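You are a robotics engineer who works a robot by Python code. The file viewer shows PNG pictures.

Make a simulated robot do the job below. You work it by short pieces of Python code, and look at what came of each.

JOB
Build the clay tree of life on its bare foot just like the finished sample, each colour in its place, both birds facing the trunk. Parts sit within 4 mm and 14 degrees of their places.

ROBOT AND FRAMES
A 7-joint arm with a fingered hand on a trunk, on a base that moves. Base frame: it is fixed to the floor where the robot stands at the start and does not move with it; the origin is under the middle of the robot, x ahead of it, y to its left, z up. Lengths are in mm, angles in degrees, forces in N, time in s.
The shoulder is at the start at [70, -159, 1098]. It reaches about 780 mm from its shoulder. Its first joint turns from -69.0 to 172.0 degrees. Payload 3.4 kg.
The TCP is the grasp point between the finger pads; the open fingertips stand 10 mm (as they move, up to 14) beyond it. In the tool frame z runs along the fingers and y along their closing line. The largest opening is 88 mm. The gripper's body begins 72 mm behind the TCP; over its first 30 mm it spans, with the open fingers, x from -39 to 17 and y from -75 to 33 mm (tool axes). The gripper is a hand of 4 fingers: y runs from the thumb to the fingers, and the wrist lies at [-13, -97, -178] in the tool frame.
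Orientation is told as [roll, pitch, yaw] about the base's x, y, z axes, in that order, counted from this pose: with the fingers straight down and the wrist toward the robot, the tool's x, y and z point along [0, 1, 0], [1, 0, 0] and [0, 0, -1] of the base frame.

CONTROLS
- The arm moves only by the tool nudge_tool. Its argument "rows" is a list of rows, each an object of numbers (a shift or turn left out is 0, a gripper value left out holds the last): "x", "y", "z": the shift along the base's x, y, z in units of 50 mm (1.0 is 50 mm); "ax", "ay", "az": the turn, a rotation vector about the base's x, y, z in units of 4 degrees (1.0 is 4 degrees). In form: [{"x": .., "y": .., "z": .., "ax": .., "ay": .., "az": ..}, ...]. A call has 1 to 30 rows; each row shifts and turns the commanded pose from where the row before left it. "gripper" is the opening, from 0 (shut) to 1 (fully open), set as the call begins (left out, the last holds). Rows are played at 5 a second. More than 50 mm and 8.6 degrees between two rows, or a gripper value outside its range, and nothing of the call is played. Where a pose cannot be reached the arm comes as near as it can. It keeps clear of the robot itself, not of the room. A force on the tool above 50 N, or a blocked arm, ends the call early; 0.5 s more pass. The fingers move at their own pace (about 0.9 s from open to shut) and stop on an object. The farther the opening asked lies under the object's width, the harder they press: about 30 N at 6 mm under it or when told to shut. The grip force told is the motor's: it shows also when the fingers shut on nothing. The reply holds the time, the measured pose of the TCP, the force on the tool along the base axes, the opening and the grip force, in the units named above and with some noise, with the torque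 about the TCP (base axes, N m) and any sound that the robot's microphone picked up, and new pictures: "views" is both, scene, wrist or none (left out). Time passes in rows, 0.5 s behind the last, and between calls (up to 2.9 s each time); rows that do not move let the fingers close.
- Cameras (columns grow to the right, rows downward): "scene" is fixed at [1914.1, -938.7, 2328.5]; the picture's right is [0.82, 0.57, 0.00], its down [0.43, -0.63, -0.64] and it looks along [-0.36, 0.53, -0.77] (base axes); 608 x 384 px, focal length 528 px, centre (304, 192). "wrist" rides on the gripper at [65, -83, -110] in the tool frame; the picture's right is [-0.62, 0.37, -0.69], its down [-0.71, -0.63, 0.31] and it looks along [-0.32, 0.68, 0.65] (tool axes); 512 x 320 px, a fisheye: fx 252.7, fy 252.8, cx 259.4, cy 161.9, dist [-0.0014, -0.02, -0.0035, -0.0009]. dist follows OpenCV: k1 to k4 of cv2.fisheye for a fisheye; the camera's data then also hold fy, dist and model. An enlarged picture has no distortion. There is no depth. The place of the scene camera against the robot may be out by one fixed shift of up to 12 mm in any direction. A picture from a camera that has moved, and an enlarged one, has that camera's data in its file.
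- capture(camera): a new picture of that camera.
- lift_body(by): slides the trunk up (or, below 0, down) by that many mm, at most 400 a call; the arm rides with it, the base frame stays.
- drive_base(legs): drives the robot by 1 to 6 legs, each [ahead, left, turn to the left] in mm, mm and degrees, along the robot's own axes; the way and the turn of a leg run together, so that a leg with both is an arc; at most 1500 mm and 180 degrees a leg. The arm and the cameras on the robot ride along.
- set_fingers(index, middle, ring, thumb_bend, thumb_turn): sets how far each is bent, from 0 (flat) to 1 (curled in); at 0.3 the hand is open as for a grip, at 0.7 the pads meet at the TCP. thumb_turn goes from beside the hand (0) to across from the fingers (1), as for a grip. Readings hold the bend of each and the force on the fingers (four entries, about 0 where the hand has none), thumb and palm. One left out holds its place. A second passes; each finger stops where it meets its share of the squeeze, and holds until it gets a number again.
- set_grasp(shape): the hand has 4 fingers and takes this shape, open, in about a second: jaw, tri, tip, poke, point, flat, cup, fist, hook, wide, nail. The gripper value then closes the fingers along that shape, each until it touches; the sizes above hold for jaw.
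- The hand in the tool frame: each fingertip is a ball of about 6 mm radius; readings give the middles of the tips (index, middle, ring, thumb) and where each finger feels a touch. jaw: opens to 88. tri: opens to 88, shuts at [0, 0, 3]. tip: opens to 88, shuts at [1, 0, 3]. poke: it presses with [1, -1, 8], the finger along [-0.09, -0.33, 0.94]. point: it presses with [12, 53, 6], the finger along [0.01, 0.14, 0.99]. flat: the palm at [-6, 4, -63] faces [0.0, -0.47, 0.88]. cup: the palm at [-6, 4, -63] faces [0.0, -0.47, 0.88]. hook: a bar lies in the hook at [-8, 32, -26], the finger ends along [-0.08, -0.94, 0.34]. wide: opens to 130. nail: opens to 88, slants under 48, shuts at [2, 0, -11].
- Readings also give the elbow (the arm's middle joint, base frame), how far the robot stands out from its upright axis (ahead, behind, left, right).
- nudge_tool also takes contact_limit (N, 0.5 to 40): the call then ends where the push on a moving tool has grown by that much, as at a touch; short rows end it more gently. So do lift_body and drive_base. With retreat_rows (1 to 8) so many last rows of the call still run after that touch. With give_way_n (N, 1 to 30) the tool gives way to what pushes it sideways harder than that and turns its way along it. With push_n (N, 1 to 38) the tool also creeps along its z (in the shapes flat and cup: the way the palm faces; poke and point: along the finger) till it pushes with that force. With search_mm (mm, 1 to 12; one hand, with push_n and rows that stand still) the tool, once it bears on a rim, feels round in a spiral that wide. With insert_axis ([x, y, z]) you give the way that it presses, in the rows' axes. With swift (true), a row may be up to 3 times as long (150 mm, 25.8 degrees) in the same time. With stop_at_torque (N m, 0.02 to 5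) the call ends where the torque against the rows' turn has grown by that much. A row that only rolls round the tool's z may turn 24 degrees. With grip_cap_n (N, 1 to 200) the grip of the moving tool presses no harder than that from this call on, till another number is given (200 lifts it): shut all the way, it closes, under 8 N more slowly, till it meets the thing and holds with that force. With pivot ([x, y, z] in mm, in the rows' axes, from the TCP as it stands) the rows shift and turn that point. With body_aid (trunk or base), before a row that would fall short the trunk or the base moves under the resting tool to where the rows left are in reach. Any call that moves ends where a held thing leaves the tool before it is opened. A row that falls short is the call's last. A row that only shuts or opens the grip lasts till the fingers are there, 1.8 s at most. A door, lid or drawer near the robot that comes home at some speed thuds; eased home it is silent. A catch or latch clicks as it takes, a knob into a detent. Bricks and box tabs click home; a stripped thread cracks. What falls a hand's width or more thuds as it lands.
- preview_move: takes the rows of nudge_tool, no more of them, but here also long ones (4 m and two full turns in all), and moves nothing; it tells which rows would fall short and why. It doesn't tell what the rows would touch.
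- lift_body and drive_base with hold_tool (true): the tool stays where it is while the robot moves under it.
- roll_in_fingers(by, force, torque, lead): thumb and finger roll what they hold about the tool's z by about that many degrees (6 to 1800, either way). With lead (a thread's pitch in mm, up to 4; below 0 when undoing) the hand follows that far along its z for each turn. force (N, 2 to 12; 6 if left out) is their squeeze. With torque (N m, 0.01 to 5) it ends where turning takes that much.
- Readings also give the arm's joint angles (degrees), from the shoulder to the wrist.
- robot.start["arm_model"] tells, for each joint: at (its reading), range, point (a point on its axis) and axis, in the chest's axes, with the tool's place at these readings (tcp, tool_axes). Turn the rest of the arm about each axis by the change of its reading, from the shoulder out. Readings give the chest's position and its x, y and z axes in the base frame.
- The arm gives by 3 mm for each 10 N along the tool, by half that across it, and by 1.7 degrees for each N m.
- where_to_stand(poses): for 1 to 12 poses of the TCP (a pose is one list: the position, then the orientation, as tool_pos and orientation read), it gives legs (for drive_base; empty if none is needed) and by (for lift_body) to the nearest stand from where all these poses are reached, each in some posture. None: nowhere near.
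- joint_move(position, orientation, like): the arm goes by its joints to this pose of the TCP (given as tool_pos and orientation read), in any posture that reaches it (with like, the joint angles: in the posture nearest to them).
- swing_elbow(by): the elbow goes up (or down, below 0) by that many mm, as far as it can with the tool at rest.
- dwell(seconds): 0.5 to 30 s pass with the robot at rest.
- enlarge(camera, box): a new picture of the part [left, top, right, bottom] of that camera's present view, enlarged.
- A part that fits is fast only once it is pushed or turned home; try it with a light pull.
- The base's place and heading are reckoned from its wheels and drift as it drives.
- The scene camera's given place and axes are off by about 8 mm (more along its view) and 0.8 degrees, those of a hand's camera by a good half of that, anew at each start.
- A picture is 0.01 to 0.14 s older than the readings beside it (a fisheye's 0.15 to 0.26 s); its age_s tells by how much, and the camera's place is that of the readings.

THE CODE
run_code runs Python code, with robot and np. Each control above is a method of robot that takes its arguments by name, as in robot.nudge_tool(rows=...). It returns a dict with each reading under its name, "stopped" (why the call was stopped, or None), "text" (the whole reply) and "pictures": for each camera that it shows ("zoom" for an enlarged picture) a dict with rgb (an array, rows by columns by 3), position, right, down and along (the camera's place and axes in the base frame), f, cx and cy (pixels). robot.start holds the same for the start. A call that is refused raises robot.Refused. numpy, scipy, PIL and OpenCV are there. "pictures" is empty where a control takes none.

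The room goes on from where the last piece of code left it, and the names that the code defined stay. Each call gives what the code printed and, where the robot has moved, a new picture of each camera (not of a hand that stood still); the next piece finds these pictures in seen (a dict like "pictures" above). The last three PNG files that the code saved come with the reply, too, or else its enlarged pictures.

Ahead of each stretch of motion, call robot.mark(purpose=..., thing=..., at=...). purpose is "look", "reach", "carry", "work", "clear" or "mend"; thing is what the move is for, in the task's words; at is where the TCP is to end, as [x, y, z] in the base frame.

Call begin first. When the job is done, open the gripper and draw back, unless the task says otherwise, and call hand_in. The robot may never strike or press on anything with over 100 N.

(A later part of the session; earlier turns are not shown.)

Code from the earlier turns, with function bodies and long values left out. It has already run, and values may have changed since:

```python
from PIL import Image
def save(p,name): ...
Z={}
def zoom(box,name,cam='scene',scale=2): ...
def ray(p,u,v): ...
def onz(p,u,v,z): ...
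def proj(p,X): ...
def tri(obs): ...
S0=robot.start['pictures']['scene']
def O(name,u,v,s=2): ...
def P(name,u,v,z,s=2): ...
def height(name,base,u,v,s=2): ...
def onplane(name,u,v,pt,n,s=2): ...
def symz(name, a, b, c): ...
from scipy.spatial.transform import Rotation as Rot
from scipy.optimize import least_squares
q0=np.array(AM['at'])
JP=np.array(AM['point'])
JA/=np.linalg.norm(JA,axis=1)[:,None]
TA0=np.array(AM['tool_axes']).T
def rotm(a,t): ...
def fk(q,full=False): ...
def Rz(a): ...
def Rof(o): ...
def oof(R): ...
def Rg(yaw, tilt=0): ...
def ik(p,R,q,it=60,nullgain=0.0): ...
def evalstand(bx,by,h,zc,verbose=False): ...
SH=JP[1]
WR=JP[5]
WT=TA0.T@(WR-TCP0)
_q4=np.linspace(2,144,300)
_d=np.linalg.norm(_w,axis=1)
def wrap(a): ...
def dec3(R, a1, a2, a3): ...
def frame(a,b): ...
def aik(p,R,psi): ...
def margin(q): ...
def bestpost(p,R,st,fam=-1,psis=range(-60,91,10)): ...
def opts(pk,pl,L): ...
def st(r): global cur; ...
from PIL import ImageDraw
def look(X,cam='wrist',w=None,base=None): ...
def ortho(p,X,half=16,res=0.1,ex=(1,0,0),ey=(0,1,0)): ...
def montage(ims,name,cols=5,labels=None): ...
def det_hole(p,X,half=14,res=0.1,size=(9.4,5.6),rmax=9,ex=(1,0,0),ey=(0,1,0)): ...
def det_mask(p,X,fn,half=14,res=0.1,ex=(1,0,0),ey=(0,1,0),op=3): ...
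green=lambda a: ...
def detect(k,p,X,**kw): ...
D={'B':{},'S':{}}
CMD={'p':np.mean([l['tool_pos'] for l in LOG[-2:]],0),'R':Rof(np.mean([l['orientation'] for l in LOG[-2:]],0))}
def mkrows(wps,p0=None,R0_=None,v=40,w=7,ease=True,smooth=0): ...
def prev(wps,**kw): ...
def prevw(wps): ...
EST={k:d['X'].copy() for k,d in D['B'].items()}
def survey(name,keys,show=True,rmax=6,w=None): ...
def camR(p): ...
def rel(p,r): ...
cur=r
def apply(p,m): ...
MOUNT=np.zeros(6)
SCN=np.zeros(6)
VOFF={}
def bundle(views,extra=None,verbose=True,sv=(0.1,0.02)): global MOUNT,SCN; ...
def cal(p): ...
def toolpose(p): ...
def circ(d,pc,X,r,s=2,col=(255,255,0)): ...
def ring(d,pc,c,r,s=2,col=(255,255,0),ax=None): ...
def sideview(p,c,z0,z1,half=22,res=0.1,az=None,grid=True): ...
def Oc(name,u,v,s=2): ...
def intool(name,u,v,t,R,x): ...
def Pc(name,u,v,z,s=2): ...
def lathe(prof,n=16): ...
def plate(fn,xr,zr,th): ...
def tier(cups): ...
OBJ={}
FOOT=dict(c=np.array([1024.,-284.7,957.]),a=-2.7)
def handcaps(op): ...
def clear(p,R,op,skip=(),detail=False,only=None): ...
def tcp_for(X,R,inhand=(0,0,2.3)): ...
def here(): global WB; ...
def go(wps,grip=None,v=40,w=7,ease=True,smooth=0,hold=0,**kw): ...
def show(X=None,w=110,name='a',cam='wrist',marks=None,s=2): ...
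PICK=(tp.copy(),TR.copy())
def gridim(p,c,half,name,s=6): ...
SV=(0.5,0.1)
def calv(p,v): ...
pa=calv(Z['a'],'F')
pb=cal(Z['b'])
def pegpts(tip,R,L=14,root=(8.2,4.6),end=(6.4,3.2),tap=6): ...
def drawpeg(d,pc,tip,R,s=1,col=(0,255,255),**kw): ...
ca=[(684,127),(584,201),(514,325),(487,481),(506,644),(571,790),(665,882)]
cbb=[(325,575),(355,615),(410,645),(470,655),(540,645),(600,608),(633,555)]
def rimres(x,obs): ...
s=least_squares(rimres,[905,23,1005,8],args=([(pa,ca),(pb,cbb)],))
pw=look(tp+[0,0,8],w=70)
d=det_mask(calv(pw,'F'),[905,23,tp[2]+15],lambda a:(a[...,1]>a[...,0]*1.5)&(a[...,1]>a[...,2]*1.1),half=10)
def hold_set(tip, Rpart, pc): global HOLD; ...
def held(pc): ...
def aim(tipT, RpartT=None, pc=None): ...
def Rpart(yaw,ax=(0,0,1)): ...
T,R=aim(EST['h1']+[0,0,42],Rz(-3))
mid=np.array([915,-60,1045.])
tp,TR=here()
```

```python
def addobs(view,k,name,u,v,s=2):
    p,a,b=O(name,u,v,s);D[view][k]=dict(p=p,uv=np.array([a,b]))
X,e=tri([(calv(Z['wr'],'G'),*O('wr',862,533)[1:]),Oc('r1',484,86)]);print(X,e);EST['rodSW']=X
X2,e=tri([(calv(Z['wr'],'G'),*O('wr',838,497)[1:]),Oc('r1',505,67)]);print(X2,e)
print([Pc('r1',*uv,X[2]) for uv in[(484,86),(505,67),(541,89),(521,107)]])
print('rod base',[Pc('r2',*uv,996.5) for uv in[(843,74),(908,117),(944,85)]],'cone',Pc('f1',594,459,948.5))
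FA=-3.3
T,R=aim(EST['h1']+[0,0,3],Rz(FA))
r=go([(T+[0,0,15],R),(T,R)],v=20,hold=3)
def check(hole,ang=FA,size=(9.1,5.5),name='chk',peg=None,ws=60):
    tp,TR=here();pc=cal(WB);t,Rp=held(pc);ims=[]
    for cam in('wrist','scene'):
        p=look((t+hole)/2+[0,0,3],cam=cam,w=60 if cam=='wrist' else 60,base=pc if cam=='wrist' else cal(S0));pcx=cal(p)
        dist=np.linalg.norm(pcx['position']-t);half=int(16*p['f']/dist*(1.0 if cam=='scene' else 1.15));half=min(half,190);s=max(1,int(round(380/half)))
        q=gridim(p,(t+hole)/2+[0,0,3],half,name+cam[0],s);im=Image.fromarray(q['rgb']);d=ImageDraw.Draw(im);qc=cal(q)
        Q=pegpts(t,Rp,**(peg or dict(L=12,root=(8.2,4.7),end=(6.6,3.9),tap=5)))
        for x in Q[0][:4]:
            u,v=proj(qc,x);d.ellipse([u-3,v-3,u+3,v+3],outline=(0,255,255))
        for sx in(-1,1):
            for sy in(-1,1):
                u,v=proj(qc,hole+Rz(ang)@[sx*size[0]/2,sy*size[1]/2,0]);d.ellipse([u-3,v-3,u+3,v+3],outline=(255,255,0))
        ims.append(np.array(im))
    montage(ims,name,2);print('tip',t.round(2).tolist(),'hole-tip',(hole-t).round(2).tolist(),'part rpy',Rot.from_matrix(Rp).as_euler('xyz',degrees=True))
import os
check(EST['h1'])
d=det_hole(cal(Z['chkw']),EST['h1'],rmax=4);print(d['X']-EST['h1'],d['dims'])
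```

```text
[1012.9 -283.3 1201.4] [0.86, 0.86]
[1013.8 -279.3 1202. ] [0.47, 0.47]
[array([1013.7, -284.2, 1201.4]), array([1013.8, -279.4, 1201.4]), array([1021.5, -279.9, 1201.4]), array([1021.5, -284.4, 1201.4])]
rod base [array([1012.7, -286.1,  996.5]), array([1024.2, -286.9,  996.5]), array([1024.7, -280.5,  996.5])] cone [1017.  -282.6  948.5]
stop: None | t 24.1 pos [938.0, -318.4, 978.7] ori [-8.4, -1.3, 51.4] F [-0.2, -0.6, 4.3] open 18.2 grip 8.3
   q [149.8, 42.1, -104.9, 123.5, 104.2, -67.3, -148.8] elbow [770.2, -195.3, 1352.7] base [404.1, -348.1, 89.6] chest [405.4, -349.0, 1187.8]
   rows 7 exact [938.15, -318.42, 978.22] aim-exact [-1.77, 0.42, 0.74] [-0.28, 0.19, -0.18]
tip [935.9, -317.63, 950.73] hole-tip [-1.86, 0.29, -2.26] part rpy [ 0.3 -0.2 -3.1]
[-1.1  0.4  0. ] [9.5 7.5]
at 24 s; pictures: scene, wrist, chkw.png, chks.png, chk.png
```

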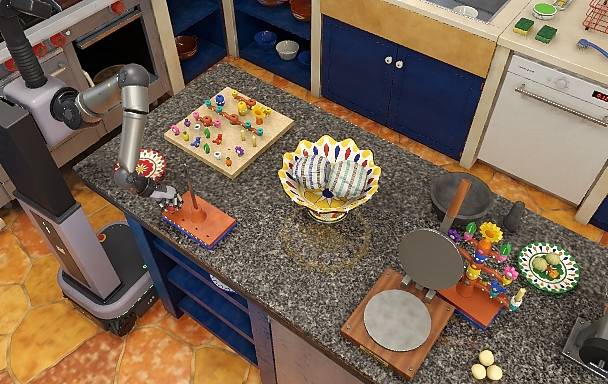

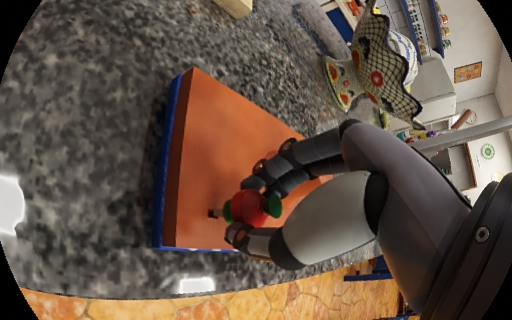

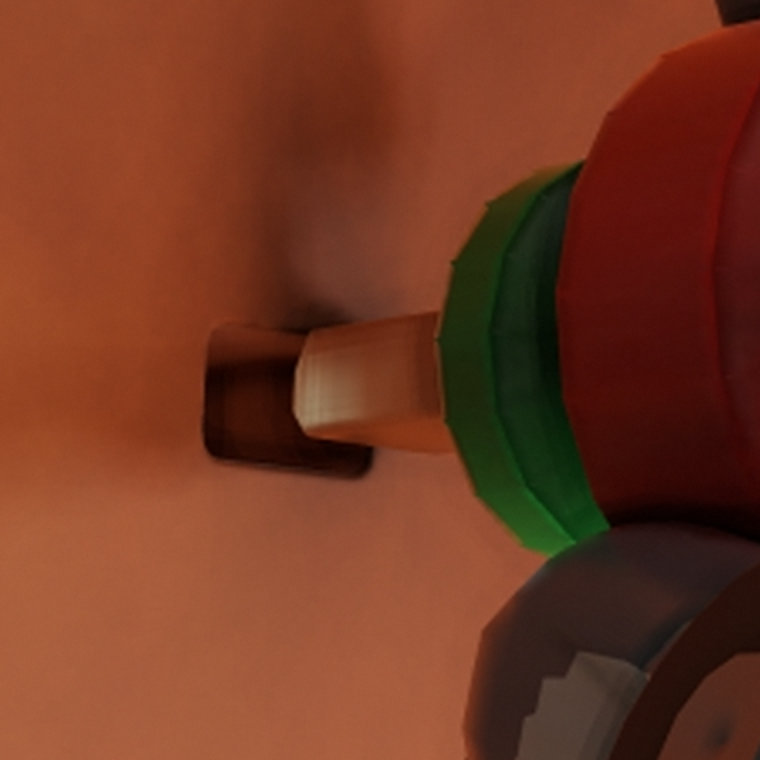

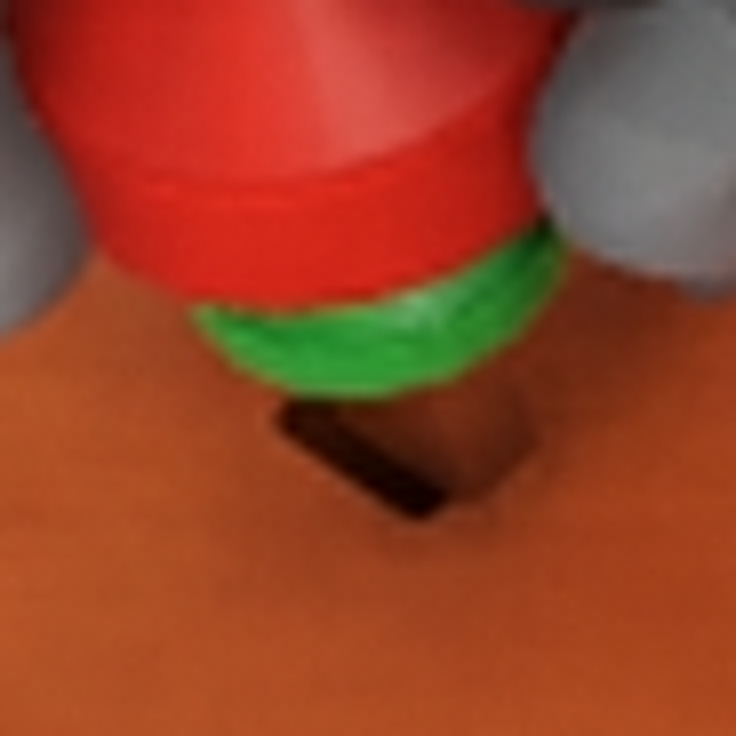

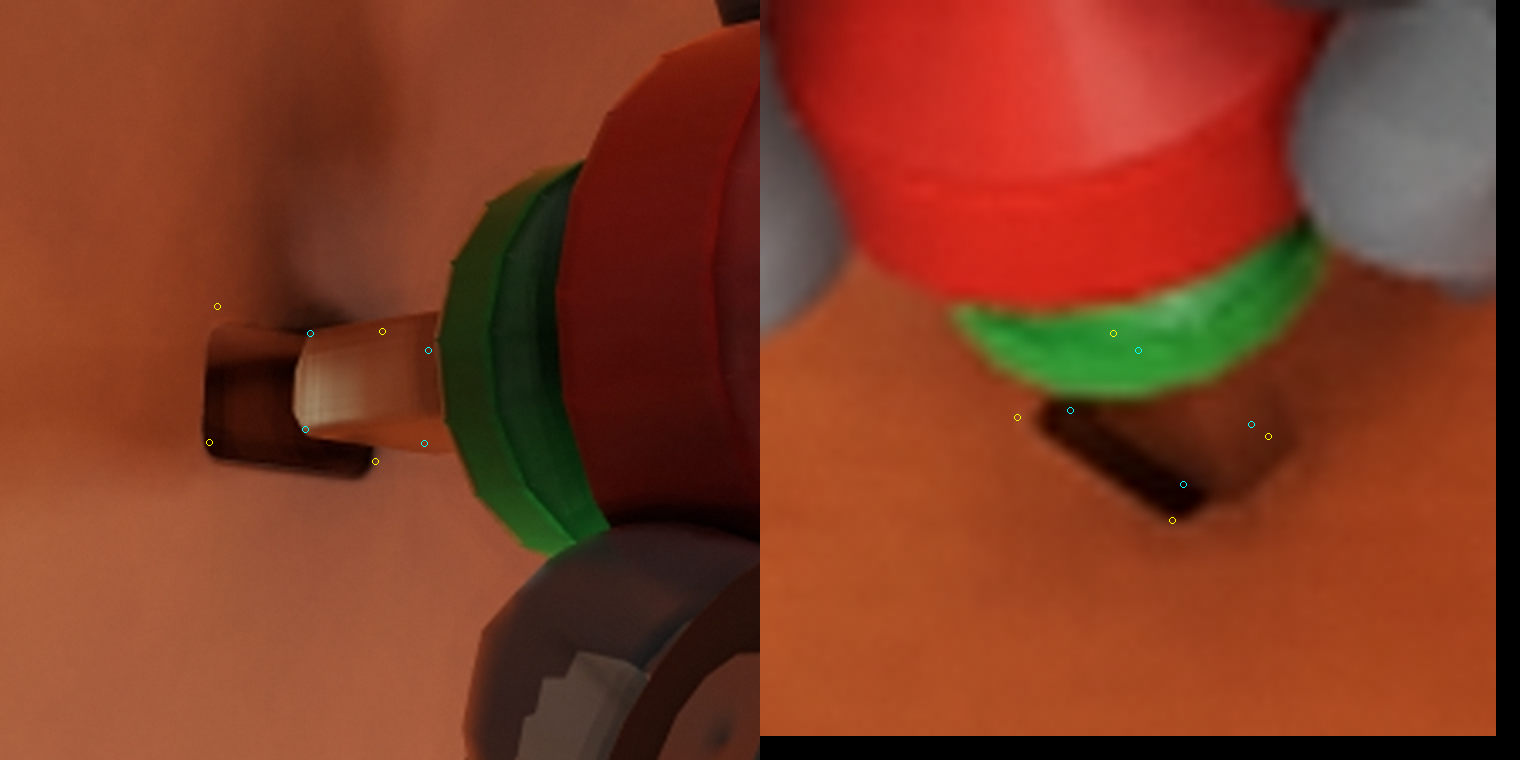

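```python
print([onz(pb,*uv,995.3) for uv in[(428,722),(540,793),(592,738)]],[onz(pa,*uv,995.3) for uv in[(246,652),(242,445)]])
qw,qs=cal(Z['chkw']),cal(Z['chks'])
for z in(947,948.5,950,951.5):
    print(z,'wrist SW,NW',onz(qw,306,433,z),onz(qw,309,331,z),'scene SE,NE',onz(qs,472,507,z),onz(qs,539,443,z))
print('hole wrist SW,NW,SE',[onz(qw,*uv,948.5) for uv in[(202,459),(210,320),(370,479)]],'scene SW,SE',[onz(qs,*uv,948.5) for uv in[(268,418),(422,527)]])
print(cur['text'])
```

```text
[array([900.9,  22.3, 995.3]), array([908.9,  21.4, 995.3]), array([908.6,  25.9, 995.3])] [array([900.8,  21.9, 995.3]), array([900.6,  26.1, 995.3])]
947 wrist SW,NW [ 935.8 -319.1  947. ] [ 935.9 -314.8  947. ] scene SE,NE [ 939.  -317.8  947. ] [ 939.  -313.7  947. ]
948.5 wrist SW,NW [ 934.5 -319.3  948.5] [ 934.6 -315.1  948.5] scene SE,NE [ 940.  -318.5  948.5] [ 940.1 -314.5  948.5]
950 wrist SW,NW [ 933.1 -319.5  950. ] [ 933.3 -315.3  950. ] scene SE,NE [ 941.1 -319.2  950. ] [ 941.1 -315.2  950. ]
951.5 wrist SW,NW [ 931.8 -319.6  951.5] [ 931.9 -315.5  951.5] scene SE,NE [ 942.1 -319.9  951.5] [ 942.1 -315.9  951.5]
hole wrist SW,NW,SE [array([ 928.9, -320.5,  948.5]), array([ 929.2, -314.9,  948.5]), array([ 938.1, -321.1,  948.5])] scene SW,SE [array([ 929.7, -319.6,  948.5]), array([ 939. , -320.4,  948.5])]
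time_s: 24.1
tool_pos: [938.0, -318.4, 978.7]
orientation: [-8.4, -1.3, 51.4]
wrist_force: [-0.2, -0.6, 4.3]
mean force: [0.21, 0.51, 4.16]
torque: [0.0, 0.02, 0.0]
opening: 18.2
grip_force: 8.3
shape: tri
bend: [0.63, 0.65, 1.0, 0.6, 1.0]
finger forces: [4.5, 3.0, 0.0, 0.0, 7.5, 0.0]
fingertips: [[6.8, 14.1, 3.2], [-7.9, 12.6, 2.7], [-20.8, -3.9, -55.0], [0.3, -17.1, 1.8]]
touch: [[5.5, 9.5, 3.5], [-4.9, 9.1, 1.5], -, [-0.5, -12.9, 2.2]]
joint angles: [149.8, 42.1, -104.9, 123.5, 104.2, -67.3, -148.8]
elbow: [770.2, -195.3, 1352.7]
joints allow a turn about the tool's z of: [200.0, -90.0]
trunk travel left (down, up): [-810.0, 30.0]
robot x, y, heading: [404.1, -348.1, 89.6]
stands out: [259.0, 245.0, 249.0, 572.0]
chest position: [405.4, -349.0, 1187.8]
chest axes: [[0.0096, 1.0, 0.0004], [-1.0, 0.0096, 0.0013], [0.0013, -0.0004, 1.0]]
at 24 s; pictures: none, as the robot has not moved
```

```python
tp,TR=here();pc=cal(WB);t,Rp=held(pc)
hold_set(t+[0.75,-0.05,0],Rp,pc)   # 'tip' = lower end of the straight part of the peg; a taper of 2-3 mm lies below
PEG=dict(L=12,root=(8.1,4.5),end=(8.0,4.3),tap=5)
r=go([(tp+[0,0,2.0],TR),(tp+[-3.0,-0.2,2.0],TR)],v=3,ease=False,hold=3)
check(EST['h1'],peg=PEG)
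```

```text
stop: None | t 25.2 pos [935.2, -319.3, 979.3] ori [-8.4, -1.3, 51.4] F [0.2, -1.0, 0.1] open 17.9 grip 8.2
   q [149.8, 41.9, -105.4, 124.1, 103.9, -67.7, -149.1] elbow [769.2, -192.1, 1355.0] base [404.1, -348.1, 89.5] chest [404.6, -349.1, 1188.0]
   rows 5 exact [934.5, -319.99, 979.43] aim-exact [0.66, 1.36, 0.79] [0.01, -0.04, 0.08]
tip [932.98, -319.25, 951.94] hole-tip [1.06, 1.91, -3.47] part rpy [ 0.3 -0.1 -3.2]
at 25 s; pictures: scene, wrist, chkw.png, chks.png, chk.png
```

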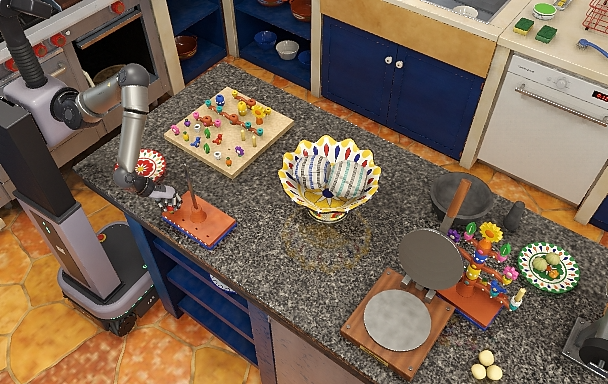

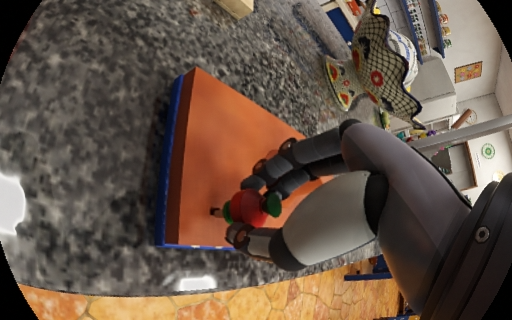

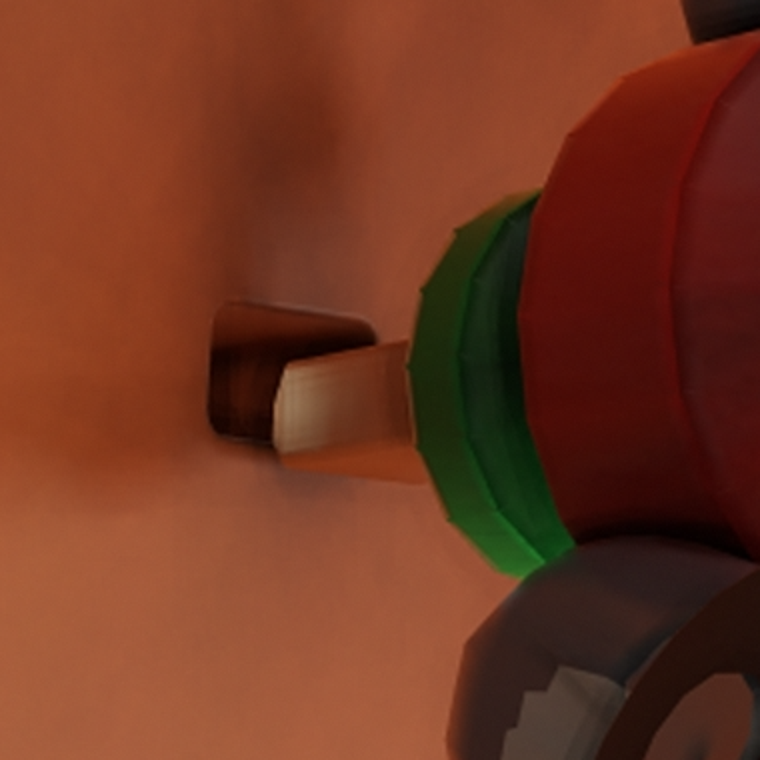

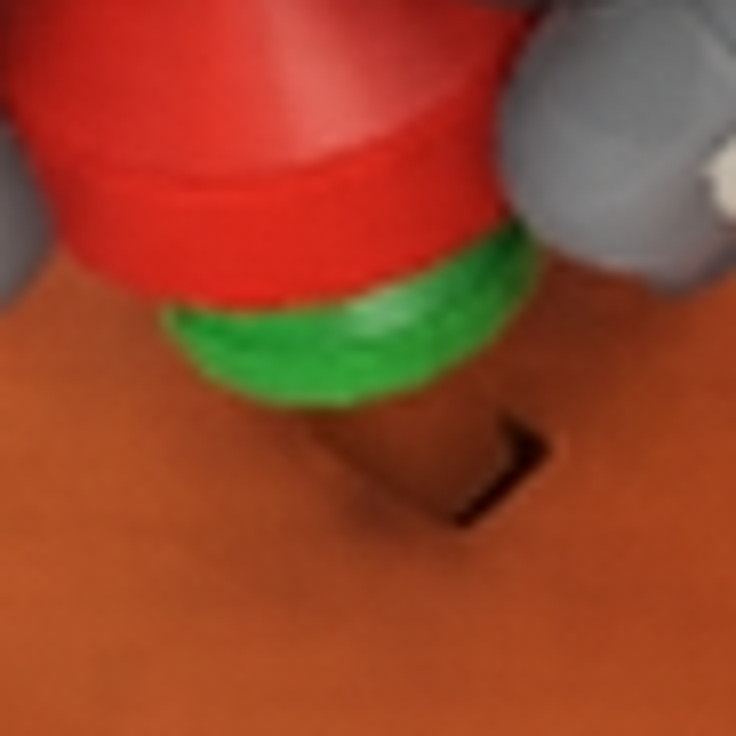

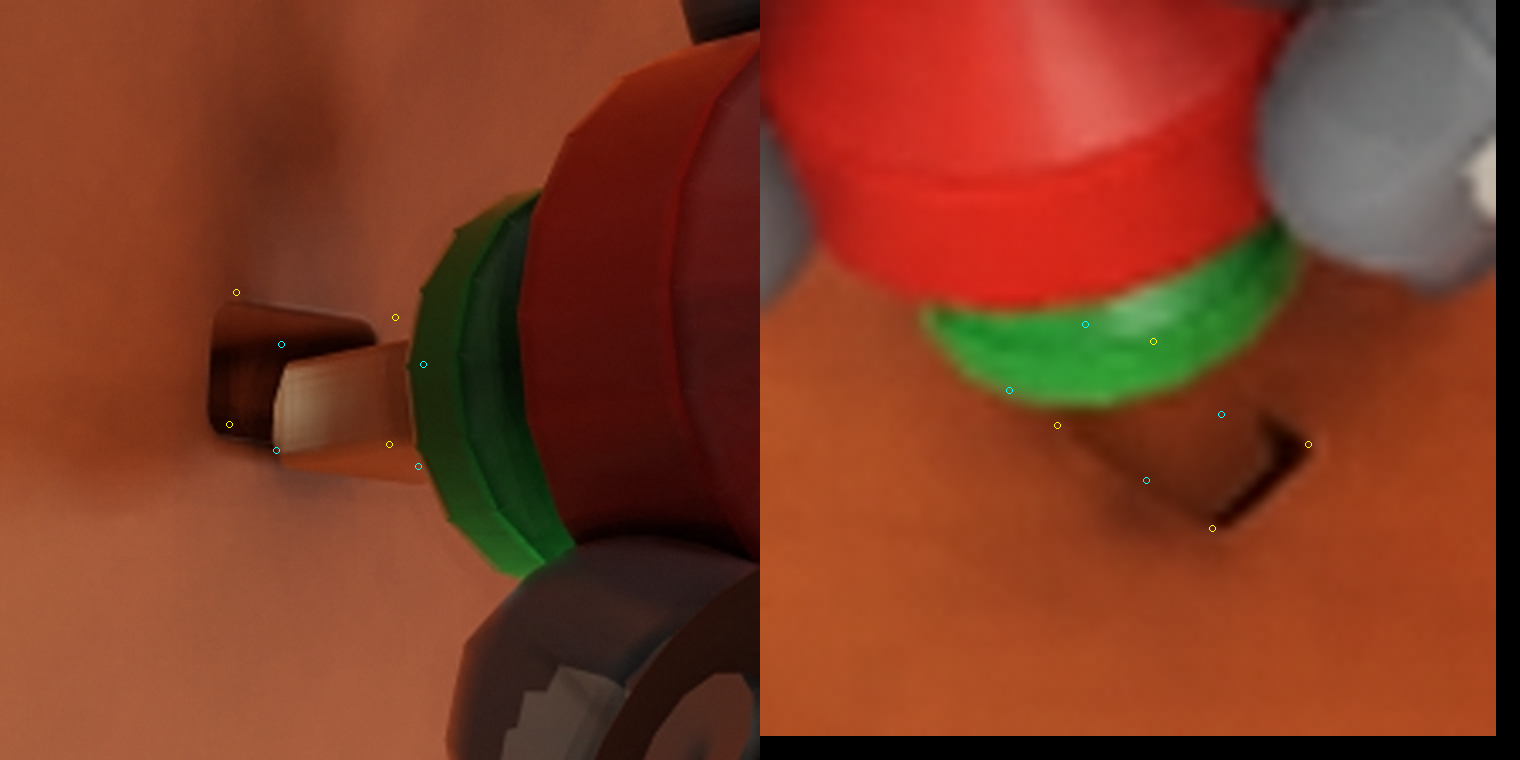

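```python
def rowsof(steps): return [dict(x=s[0]/50,y=s[1]/50,z=s[2]/50) for s in steps]
def steps(S,**kw):
    p0,_=here();r=st(robot.nudge_tool(rows=rowsof(S),**kw));p,_=here()
    print('   asked',np.sum(S,0).round(2).tolist(),'moved',(p-p0).round(2).tolist(),'meanF',r.get('mean force'));return r
robot.mark(purpose='carry',thing='red fruit',at=[934,-318,964])
r=steps([(-0.5,1.65,0.3),(0,0,0),(0,0,-1),(0,0,-1),(0,0,-1),(0,0,-1.5),(0,0,-3),(0,0,-3),(0,0,-2),(0,0,-1.2),(0,0,-1),(0,0,-1),(0,0,0),(0,0,0)],contact_limit=4)
check(EST['h1'],peg=PEG);[os.remove(f) for f in('chkw.png','chks.png')];
```

```text
stop: None | t 28.4 pos [933.7, -318.6, 966.7] ori [-8.4, -1.3, 51.4] F [0.9, -0.7, 2.0] open 17.6 grip 7.6
   q [150.2, 43.7, -103.8, 124.0, 106.1, -66.7, -151.4] elbow [774.6, -197.0, 1349.8] base [404.1, -348.1, 89.5] chest [404.6, -349.2, 1188.1]
   asked [-0.5, 1.65, -15.4] moved [-0.56, 1.23, -14.44] meanF [0.08, 0.3, 0.66]
tip [932.4, -317.99, 937.5] hole-tip [1.64, 0.65, 10.97] part rpy [ 0.3 -0.1 -3.1]
at 28 s; pictures: scene, wrist, chk.png
```

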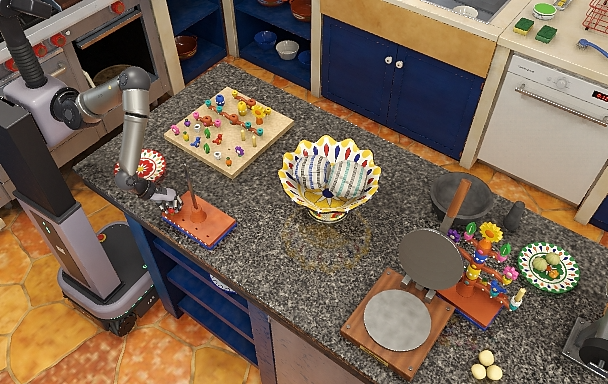

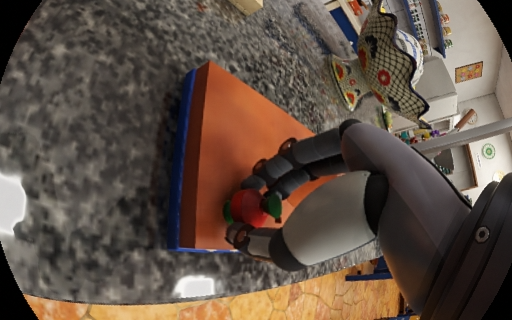

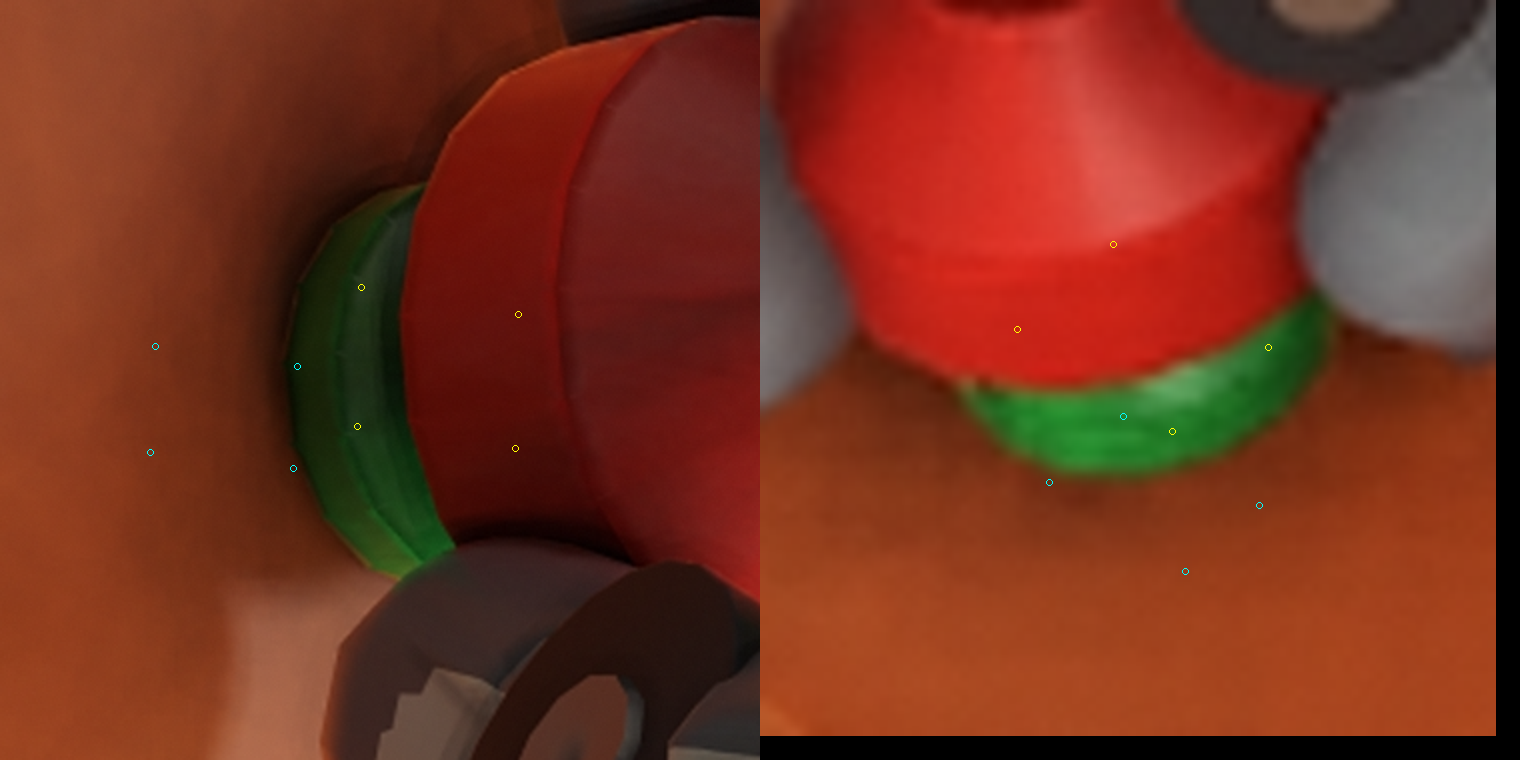

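```python
robot.mark(purpose='work',thing='red fruit',at=[934,-318,964])
r=steps([(0,0,-1),(0,0,-0.8),(0,0,0),(0,0,0),(0,0,0)]);print([l for l in r['text'].split('\n') if 'sound' in l or 'click' in l],set(r)-set(robot.start))
```

```text
stop: None | t 29.4 pos [933.8, -318.7, 966.3] ori [-8.4, -1.3, 51.4] F [1.8, 0.6, 4.2] open 17.6 grip 8.3
   q [150.3, 43.9, -103.7, 124.0, 106.2, -66.7, -151.6] elbow [776.6, -199.3, 1349.9] base [404.1, -348.1, 89.5] chest [404.3, -349.2, 1188.1]
   asked [0.0, 0.0, -1.8] moved [-0.09, 1.11, -1.18] meanF [1.47, 0.03, 3.68]
[] {'touch', "joints allow a turn about the tool's z of", 'mean force'}
at 29 s; pictures: scene, wrist
```

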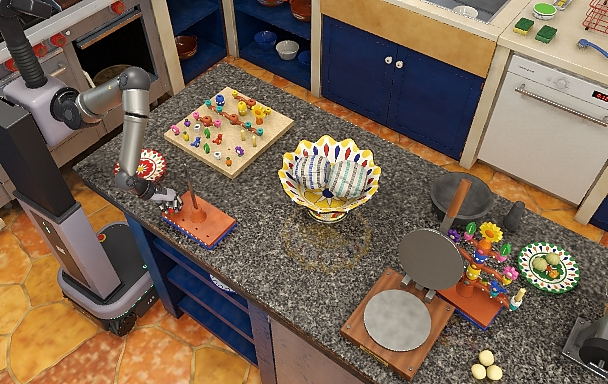

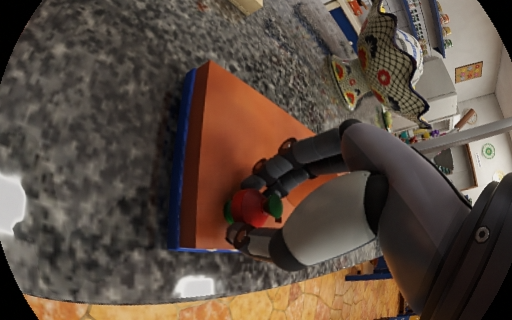

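```python
ZT=945.5;ZF=948.5
for k,e in dict(frP='frP',frY='frY',frO='frO',pink='pinkH',teal='tealH',yel='yelH',beadY='beadY',beadB='beadB').items():OBJ[k]=(OBJ[k][0],np.array([*EST[e][:2],ZT]),OBJ[k][2])
FOOT['c']=np.array([1017.0,-282.5,ZF]);OBJ['foot']=('foot',FOOT['c'],FA)
for k,uv in dict(flP=(243,290),cup1=(490,256),birdB=(485,430),leaf1=(616,324),leaf2=(607,503),birdR=(740,396),cup2=(730,578),flV=(993,542),frR=(866,468),frY=(361,358),frO=(864,655),frP=(377,188)).items():
    X=Pc('t1',*uv,ZT+2);print(k,X,(EST[k]-X)[:2] if k in EST else '')
OBJ['frR']=('fruit',EST['h1'].copy(),0)
STAND=(404.1,-349,89.5,1188)
def plan(name,pk,pl,op,yaws,leans,dyaw=0,inh=(0,0,2.3),up=25,top=12):
    out=[]
    for l in leans:
        for y in yaws:
            R1=Rg(y,l);R2=Rg(y+dyaw,l);a=tcp_for(pk,R1,inh);b=tcp_for(pl,R2,inh)
            c1=min(clear(a+[0,0,h],R1,op,[name,'tray']) for h in(0,15));c2=min(clear(b+[0,0,h],R2,op,[name]) for h in(0,up))
            if min(c1[0],c2[0])<3:continue
            m1=bestpost(a,R1,STAND,0,range(-75,46,15))[0][0];m2=min(bestpost(b+[0,0,h],R2,STAND,0,range(-75,46,15))[0][0] for h in(0,up))
            out.append((round(min(c1[0],c2[0],m1/2.5,m2/2.5),1),y,l,float(c1[0]),c1[1],float(c2[0]),c2[1],round(m1),round(m2)))
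    for o in sorted(out,reverse=True)[:top]:print(name,[float(o[0])]+list(o[1:]))
for k,h,hz in[('frY','h2',21),('frP','h3',13),('frO','h4',18)]:
    plan(k,[*EST[k][:2],ZT+hz],EST[h]+[0,0,hz],34,range(-105,91,15),(-15,0,15),top=10)
```

```text
flP [687.  -24.2 947.5] 
cup1 [743.6  31.5 947.5] 
birdB [794.8 -30.6 947.5] 
leaf1 [798.5  29.2 947.5] 
leaf2 [848.2 -34.5 947.5] 
birdR [852.9  25.3 947.5] 
cup2 [901.2 -38.8 947.5] 
flV [960.1  17.8 947.5] 
frR [906.7  21.7 947.5] [-2.3  2.3]
frY [740.1 -27.2 947.5] [-1.8  2.1]
frO [956.5 -41.9 947.5] [-2.1  2.4]
frP [691.1  36.1 947.5] [-0.3  0.6]
Traceback (most recent call last):
  File "code43", line 20, in <module>
    plan(k,[*EST[k][:2],ZT+hz],EST[h]+[0,0,hz],34,range(-105,91,15),(-15,0,15),top=10)
    ~~~~^^^^^^^^^^^^^^^^^^^^^^^^^^^^^^^^^^^^^^^^^^^^^^^^^^^^^^^^^^^^^^^^^^^^^^^^^^^^^^
  File "code43", line 16, in plan
    m1=bestpost(a,R1,STAND,0,range(-75,46,15))[0][0];m2=min(bestpost(b+[0,0,h],R2,STAND,0,range(-75,46,15))[0][0] for h in(0,up))
       ~~~~~~~~^^^^^^^^^^^^^^^^^^^^^^^^^^^^^^^
  File "code10", line 37, in bestpost
    for q,el in aik(Rb.T@(np.array(p)-c),Rb.T@R,psi):
                ~~~^^^^^^^^^^^^^^^^^^^^^^^^^^^^^^^^^
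  File "code10", line 23, in aik
    q4=np.interp(-d,-_d[im:],_q4[im:]);R4=rotm(JA[3],np.radians(q4-q0[3]));w0=R4@(WR-JP[3])+JP[3]-SH
                     ~~^^^^^
TypeError: slice indices must be integers or None or have an __index__ method
at 29 s; pictures: none, as the robot has not moved
```

```python
_IM=int(_d.argmax())
def aik(p,R,psi):
    w=p+R@WT-SH;d=np.linalg.norm(w)
    if d>_d.max() or d<_d.min():return []
    q4=np.interp(-d,-_d[_IM:],_q4[_IM:]);R4=rotm(JA[3],np.radians(q4-q0[3]));w0=R4@(WR-JP[3])+JP[3]-SH
    n=w/d;e=rotm(n,np.radians(psi))@np.array([0,0,1.])
    Rs=frame(w,e)@frame(w0,JP[3]-SH).T;res=[]
    for s in dec3(Rs,*JA[:3]):
        for t in dec3(R4.T@Rs.T@R@TA0.T,*JA[4:]):
            q=np.r_[wrap(s+q0[:3]),q4,wrap(t+q0[4:])]
            if q[0]<-120:q[0]+=360
            res.append((q,SH+Rs@(JP[3]-SH)))
    return res
for k,xy in dict(flP=(687,-24.2),cup1=(743.6,31.5),birdB=(794.8,-30.6),leaf1=(798.5,29.2),leaf2=(848.2,-34.5),birdR=(852.9,25.3),cup2=(901.2,-38.8),flV=(960.1,17.8),frP=(691.1,36.1)).items():OBJ[k]=(OBJ[k][0],np.array([xy[0]-2,xy[1]+2.2,ZT]),OBJ[k][2])
EST['frP']=onz(cal(D['B']['frP']['p']),*D['B']['frP']['uv'],ZT+29);print(EST['frP'],OBJ['frP'])
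for k,h,hz in[('frY','h2',21),('frP','h3',13),('frO','h4',18)]:
    plan(k,[*EST[k][:2],ZT+hz],EST[h]+[0,0,hz],34,range(-105,91,15),(-15,0,15),top=10)
```

```text
[687.9  38.4 974.5] ('fruit', array([689.1,  38.3, 945.5]), 0)
frY [10.0, -60, 15, 10.6, 'flP', 12.6, 'foot', 25, 42]
frY [9.8, -75, 0, 12.5, 'cup1', 9.8, 'foot', 25, 52]
frY [9.5, -45, 0, 10.2, 'birdB', 14.5, 'foot', 24, 50]
frY [9.3, -60, 0, 15.3, 'birdB', 14.4, 'foot', 23, 50]
frY [7.1, -45, 15, 7.1, 'flP', 12.5, 'frR', 22, 37]
frY [5.7, -75, 15, 5.7, 'flP', 8.7, 'frR', 27, 48]
frY [3.9, -90, 15, 3.9, 'flP', 6.6, 'frR', 27, 49]
frY [3.5, -30, 0, 3.5, 'flP', 10.5, 'frR', 21, 46]
frP [4.8, 30, 0, 4.8, 'cup1', 6.4, 'foot', 17, 45]
frO [11.4, 45, 0, 13.6, 'flV', 11.4, 'foot', 40, 38]
frO [11.4, -90, 0, 14.2, 'flV', 11.4, 'foot', 38, 45]
frO [11.1, -105, 0, 14.7, 'flV', 11.5, 'foot', 28, 31]
frO [10.0, -75, -15, 11.9, 'flV', 10.0, 'foot', 31, 33]
frO [9.7, 45, 15, 17.9, 'flV', 9.7, 'foot', 48, 35]
frO [9.7, -60, -15, 12.8, 'flV', 9.7, 'foot', 43, 47]
frO [9.5, 30, 15, 17.2, 'cup2', 9.5, 'foot', 43, 35]
frO [9.5, 30, 0, 14.0, 'cup2', 9.5, 'foot', 36, 43]
frO [8.8, 60, 15, 12.5, 'flV', 9.7, 'foot', 46, 22]
frO [8.0, 60, 0, 8.0, 'flV', 11.4, 'foot', 44, 34]
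at 29 s; pictures: none, as the robot has not moved
```

```python
def pathclear(wps,op,skip=(),p0=None,R0_=None):
    rows,_,_=mkrows(wps,v=12,w=4,ease=False,p0=p0,R0_=R0_);p=(CMD['p'] if p0 is None else np.array(p0,float)).copy();R=CMD['R'].copy() if R0_ is None else R0_;out=[]
    for r in rows:
        p=p+50*np.array([r['x'],r['y'],r['z']]);R=Rot.from_rotvec(np.radians(4*np.array([r['ax'],r['ay'],r['az']]))).as_matrix()@R
        c=clear(p,R,op,skip);out.append((float(c[0]),c[1],p.round().tolist()))
    return sorted(out)[:2]
def release(op,up=45,side=(0,0),thing=''):
    tp,TR=here();robot.mark(purpose='clear',thing=thing,at=(tp+[*side,up]).round().tolist())
    return [(tp+[0,0,0.3*up],TR),(tp+[*side,up],TR)]
def go2(wps,pre=0,grip=None,v=40,w=7,smooth=0,hold=0,slow=None,**kw):
    # pre: still rows at first (fingers open); slow: (waypoints, speed) appended at the end
    here();rows,pe,Re=mkrows(wps,v=v,w=w,smooth=smooth)
    if slow:
        r2,pe,Re=mkrows(slow[0],p0=pe,R0_=Re,v=slow[1],ease=False);rows+=r2
    rows=[dict(x=0.0)]*pre+rows+[dict(x=0.0)]*hold
    if grip is not None: kw['gripper']=grip
    n=-(-len(rows)//30);k=-(-len(rows)//n)
    for i in range(0,len(rows),k):
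        r=st(robot.nudge_tool(rows=rows[i:i+k],**kw))
        if r['stopped']:break
    p,R=here();print('   rows',len(rows),'exact',p.round(2).tolist(),'aim-exact',np.round(pe-p,2).tolist(),np.degrees(Rot.from_matrix(Re@R.T).as_rotvec()).round(2).tolist())
    return r
Rf=Rg(45,0);G=tcp_for([*EST['frO'][:2],ZT+18],Rf)
w1=release(34,up=50,thing='red fruit');here()
w2=[(G+[0,-40,65],Rf),(G+[0,0,45],Rf),(G,Rf)]
print(pathclear(w1+w2,34,['frO','tray']))
r=go2(w1,pre=2,grip=0.39,v=25)
show(EST['h1']+[0,0,15],cam='scene',w=70,name='b')
robot.mark(purpose='reach',thing='orange fruit',at=G.round().tolist())
r=go2(w2[:2],smooth=1,slow=([w2[2]],15),hold=2)
def fruitmarks(k,hz,rad):
    def f(d,pc):
        ring(d,pc,EST[k],6.6);ring(d,pc,[*EST[k][:2],ZT+hz],rad,col=(0,255,255));ring(d,pc,[*EST[k][:2],ZT],7.8,col=(0,255,255))
    return f
show(marks=fruitmarks('frO',18,11));print(r['fingertips'])
```

```text
[(5.3, 'frR', [934.0, -318.0, 976.0]), (9.9, 'frR', [934.0, -318.0, 988.0])]
stop: None | t 32.2 pos [934.2, -319.1, 1014.6] ori [-8.4, -1.1, 51.4] F [0.1, -0.8, -0.2] open 33.8 grip 0.1
   q [148.7, 36.5, -108.6, 124.9, 99.1, -69.5, -143.6] elbow [751.9, -181.9, 1369.2] base [404.1, -348.1, 89.5] chest [404.6, -349.1, 1188.0]
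   rows 5 exact [933.98, -318.48, 1014.92] aim-exact [-0.13, 0.83, -1.11] [0.07, -0.03, -0.04]
stop: None | t 36.0 pos [953.5, -40.3, 964.6] ori [-0.1, 0.1, 44.7] F [0.9, 0.1, 0.3] open 33.8 grip 0.0
   q [129.1, 18.5, -63.5, 111.1, 114.0, -40.3, -104.6] elbow [676.9, -75.7, 1338.6] base [404.1, -348.1, 89.5] chest [404.3, -348.0, 1187.0]
   rows 14 exact [953.08, -40.7, 964.21] aim-exact [1.28, 1.15, 1.59] [0.28, -0.13, 0.23]
[[8.3, 22.8, 3.6], [-7.1, 22.9, 4.6], [-20.8, -6.1, -47.5], [-0.7, -24.0, 2.0]]
at 36 s; pictures: scene, wrist, b.png, a.png
```

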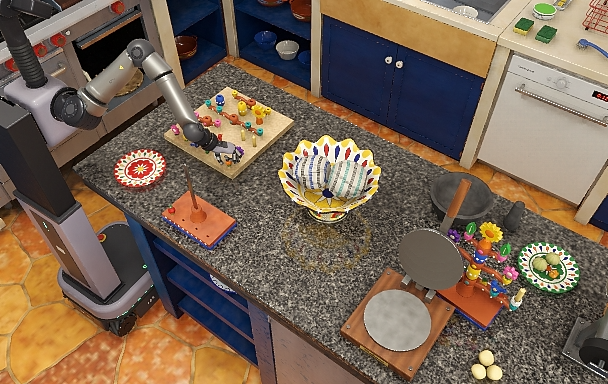

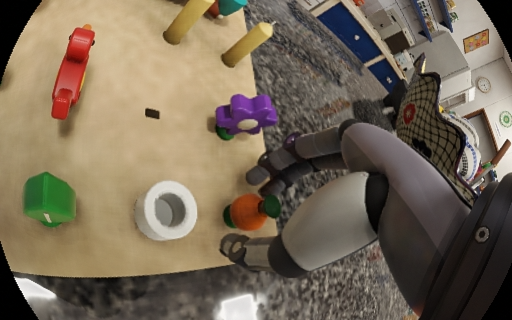

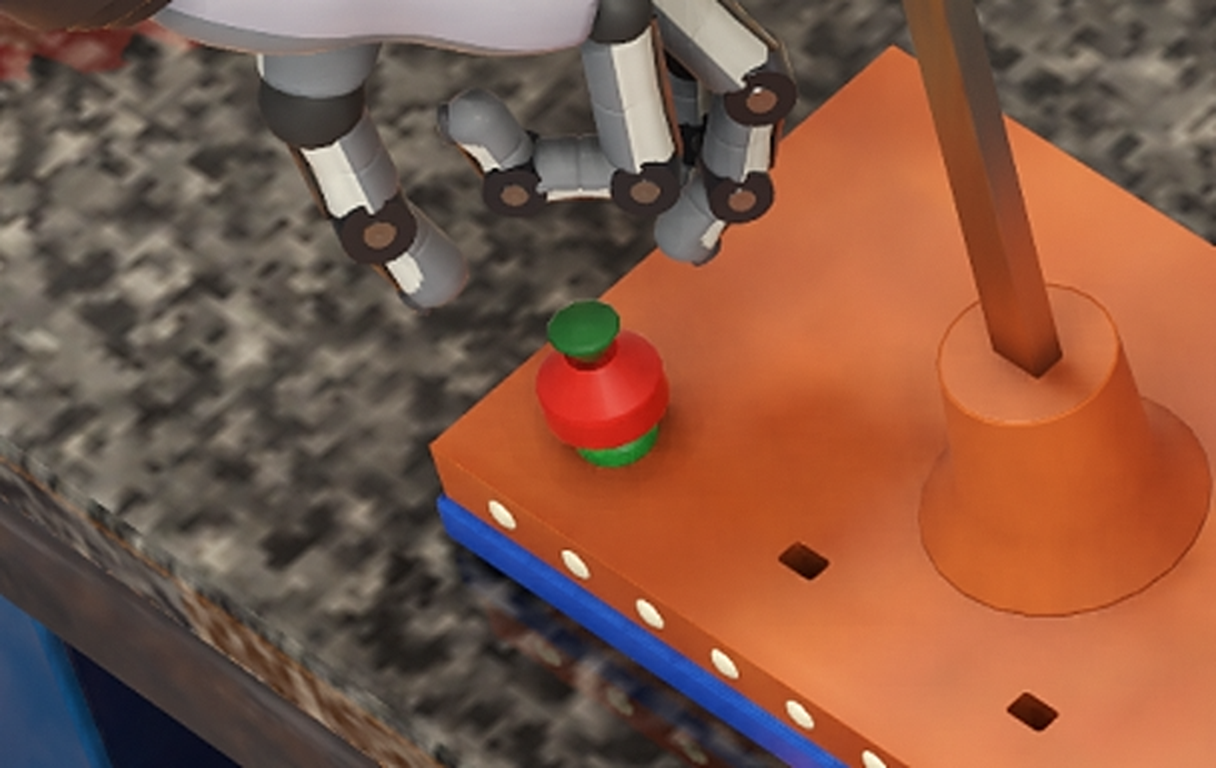

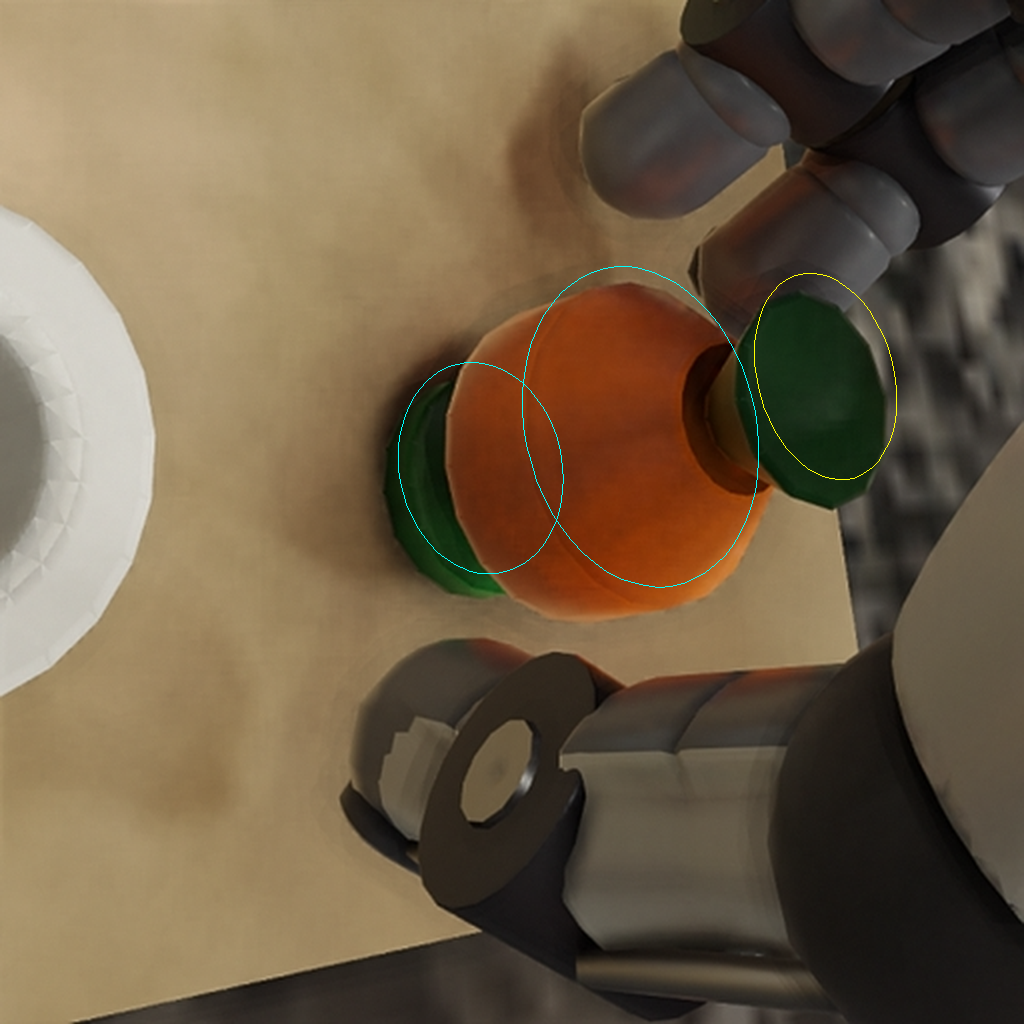

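```python
dgreen=lambda a:(a[...,1]>a[...,0]*1.45)&(a[...,1]>a[...,2]*1.1)
def capfix(k,hz):
    p=look(EST[k],w=70,base=cal(WB));d=det_mask(cal(p),EST[k],dgreen,half=11);tp,TR=here()
    c=np.array([*d['X'][:2],ZT+hz]);print('cap off',d['X']-EST[k],d['dims'],'in tool',TR.T@(c-tp));return c,d
c,d=capfix('frO',18)
tp,TR=here();T=tcp_for(c,TR,(0,-0.5,2.6));print(T-tp)
r=go2([(T,TR)],grip=0.0,grip_cap_n=8,hold=4);print(r['finger forces'],r['fingertips'])
show(name='a')
tp,TR=here();PICK=(tp.copy(),TR.copy(),cal(WB),c)
robot.mark(purpose='carry',thing='orange fruit',at=[1094,-327,968])
r=go2([(tp+[0,0,16],TR),(tp+[0,0,55],TR)],v=18,hold=2)
show(name='a2');tp,TR=here();show(tp-[0,0,15],w=60,name='b',cam='scene');
```

```text
cap off [-1.9 -1.4  0. ] [13.3 13.1] in tool [ 0.3 -0.6  0.7]
[-0.3  0.1  1.9]
stop: None | t 37.6 pos [954.9, -40.7, 966.8] ori [-0.1, 0.1, 44.8] F [0.0, 0.4, 0.4] open 12.7 grip 7.9
   q [129.2, 18.5, -63.7, 111.0, 113.5, -40.3, -104.3] elbow [676.9, -75.6, 1339.4] base [404.1, -348.1, 89.5] chest [404.4, -347.9, 1187.0]
   rows 5 exact [953.58, -39.54, 966.72] aim-exact [-0.78, -1.04, -0.62] [-0.06, 0.05, -0.03]
[4.9, 4.4, 0.0, 0.0, 8.4, 0.0] [[7.1, 11.6, 2.7], [-7.2, 13.0, 3.9], [-20.8, -6.0, -50.7], [-0.8, -16.1, 3.6]]
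stop: None | t 39.1 pos [954.2, -39.1, 1021.6] ori [-0.1, 0.1, 44.7] F [-0.7, -0.2, 0.5] open 12.9 grip 8.2
   q [134.5, 13.0, -69.7, 111.6, 101.3, -41.6, -93.3] elbow [656.0, -82.7, 1367.6] base [404.1, -348.1, 89.5] chest [404.3, -348.0, 1187.3]
   rows 7 exact [954.41, -38.84, 1021.05] aim-exact [-0.83, -0.7, 0.67] [-0.06, 0.01, 0.06]
at 39 s; pictures: scene, wrist, a.png, a2.png, b.png
```

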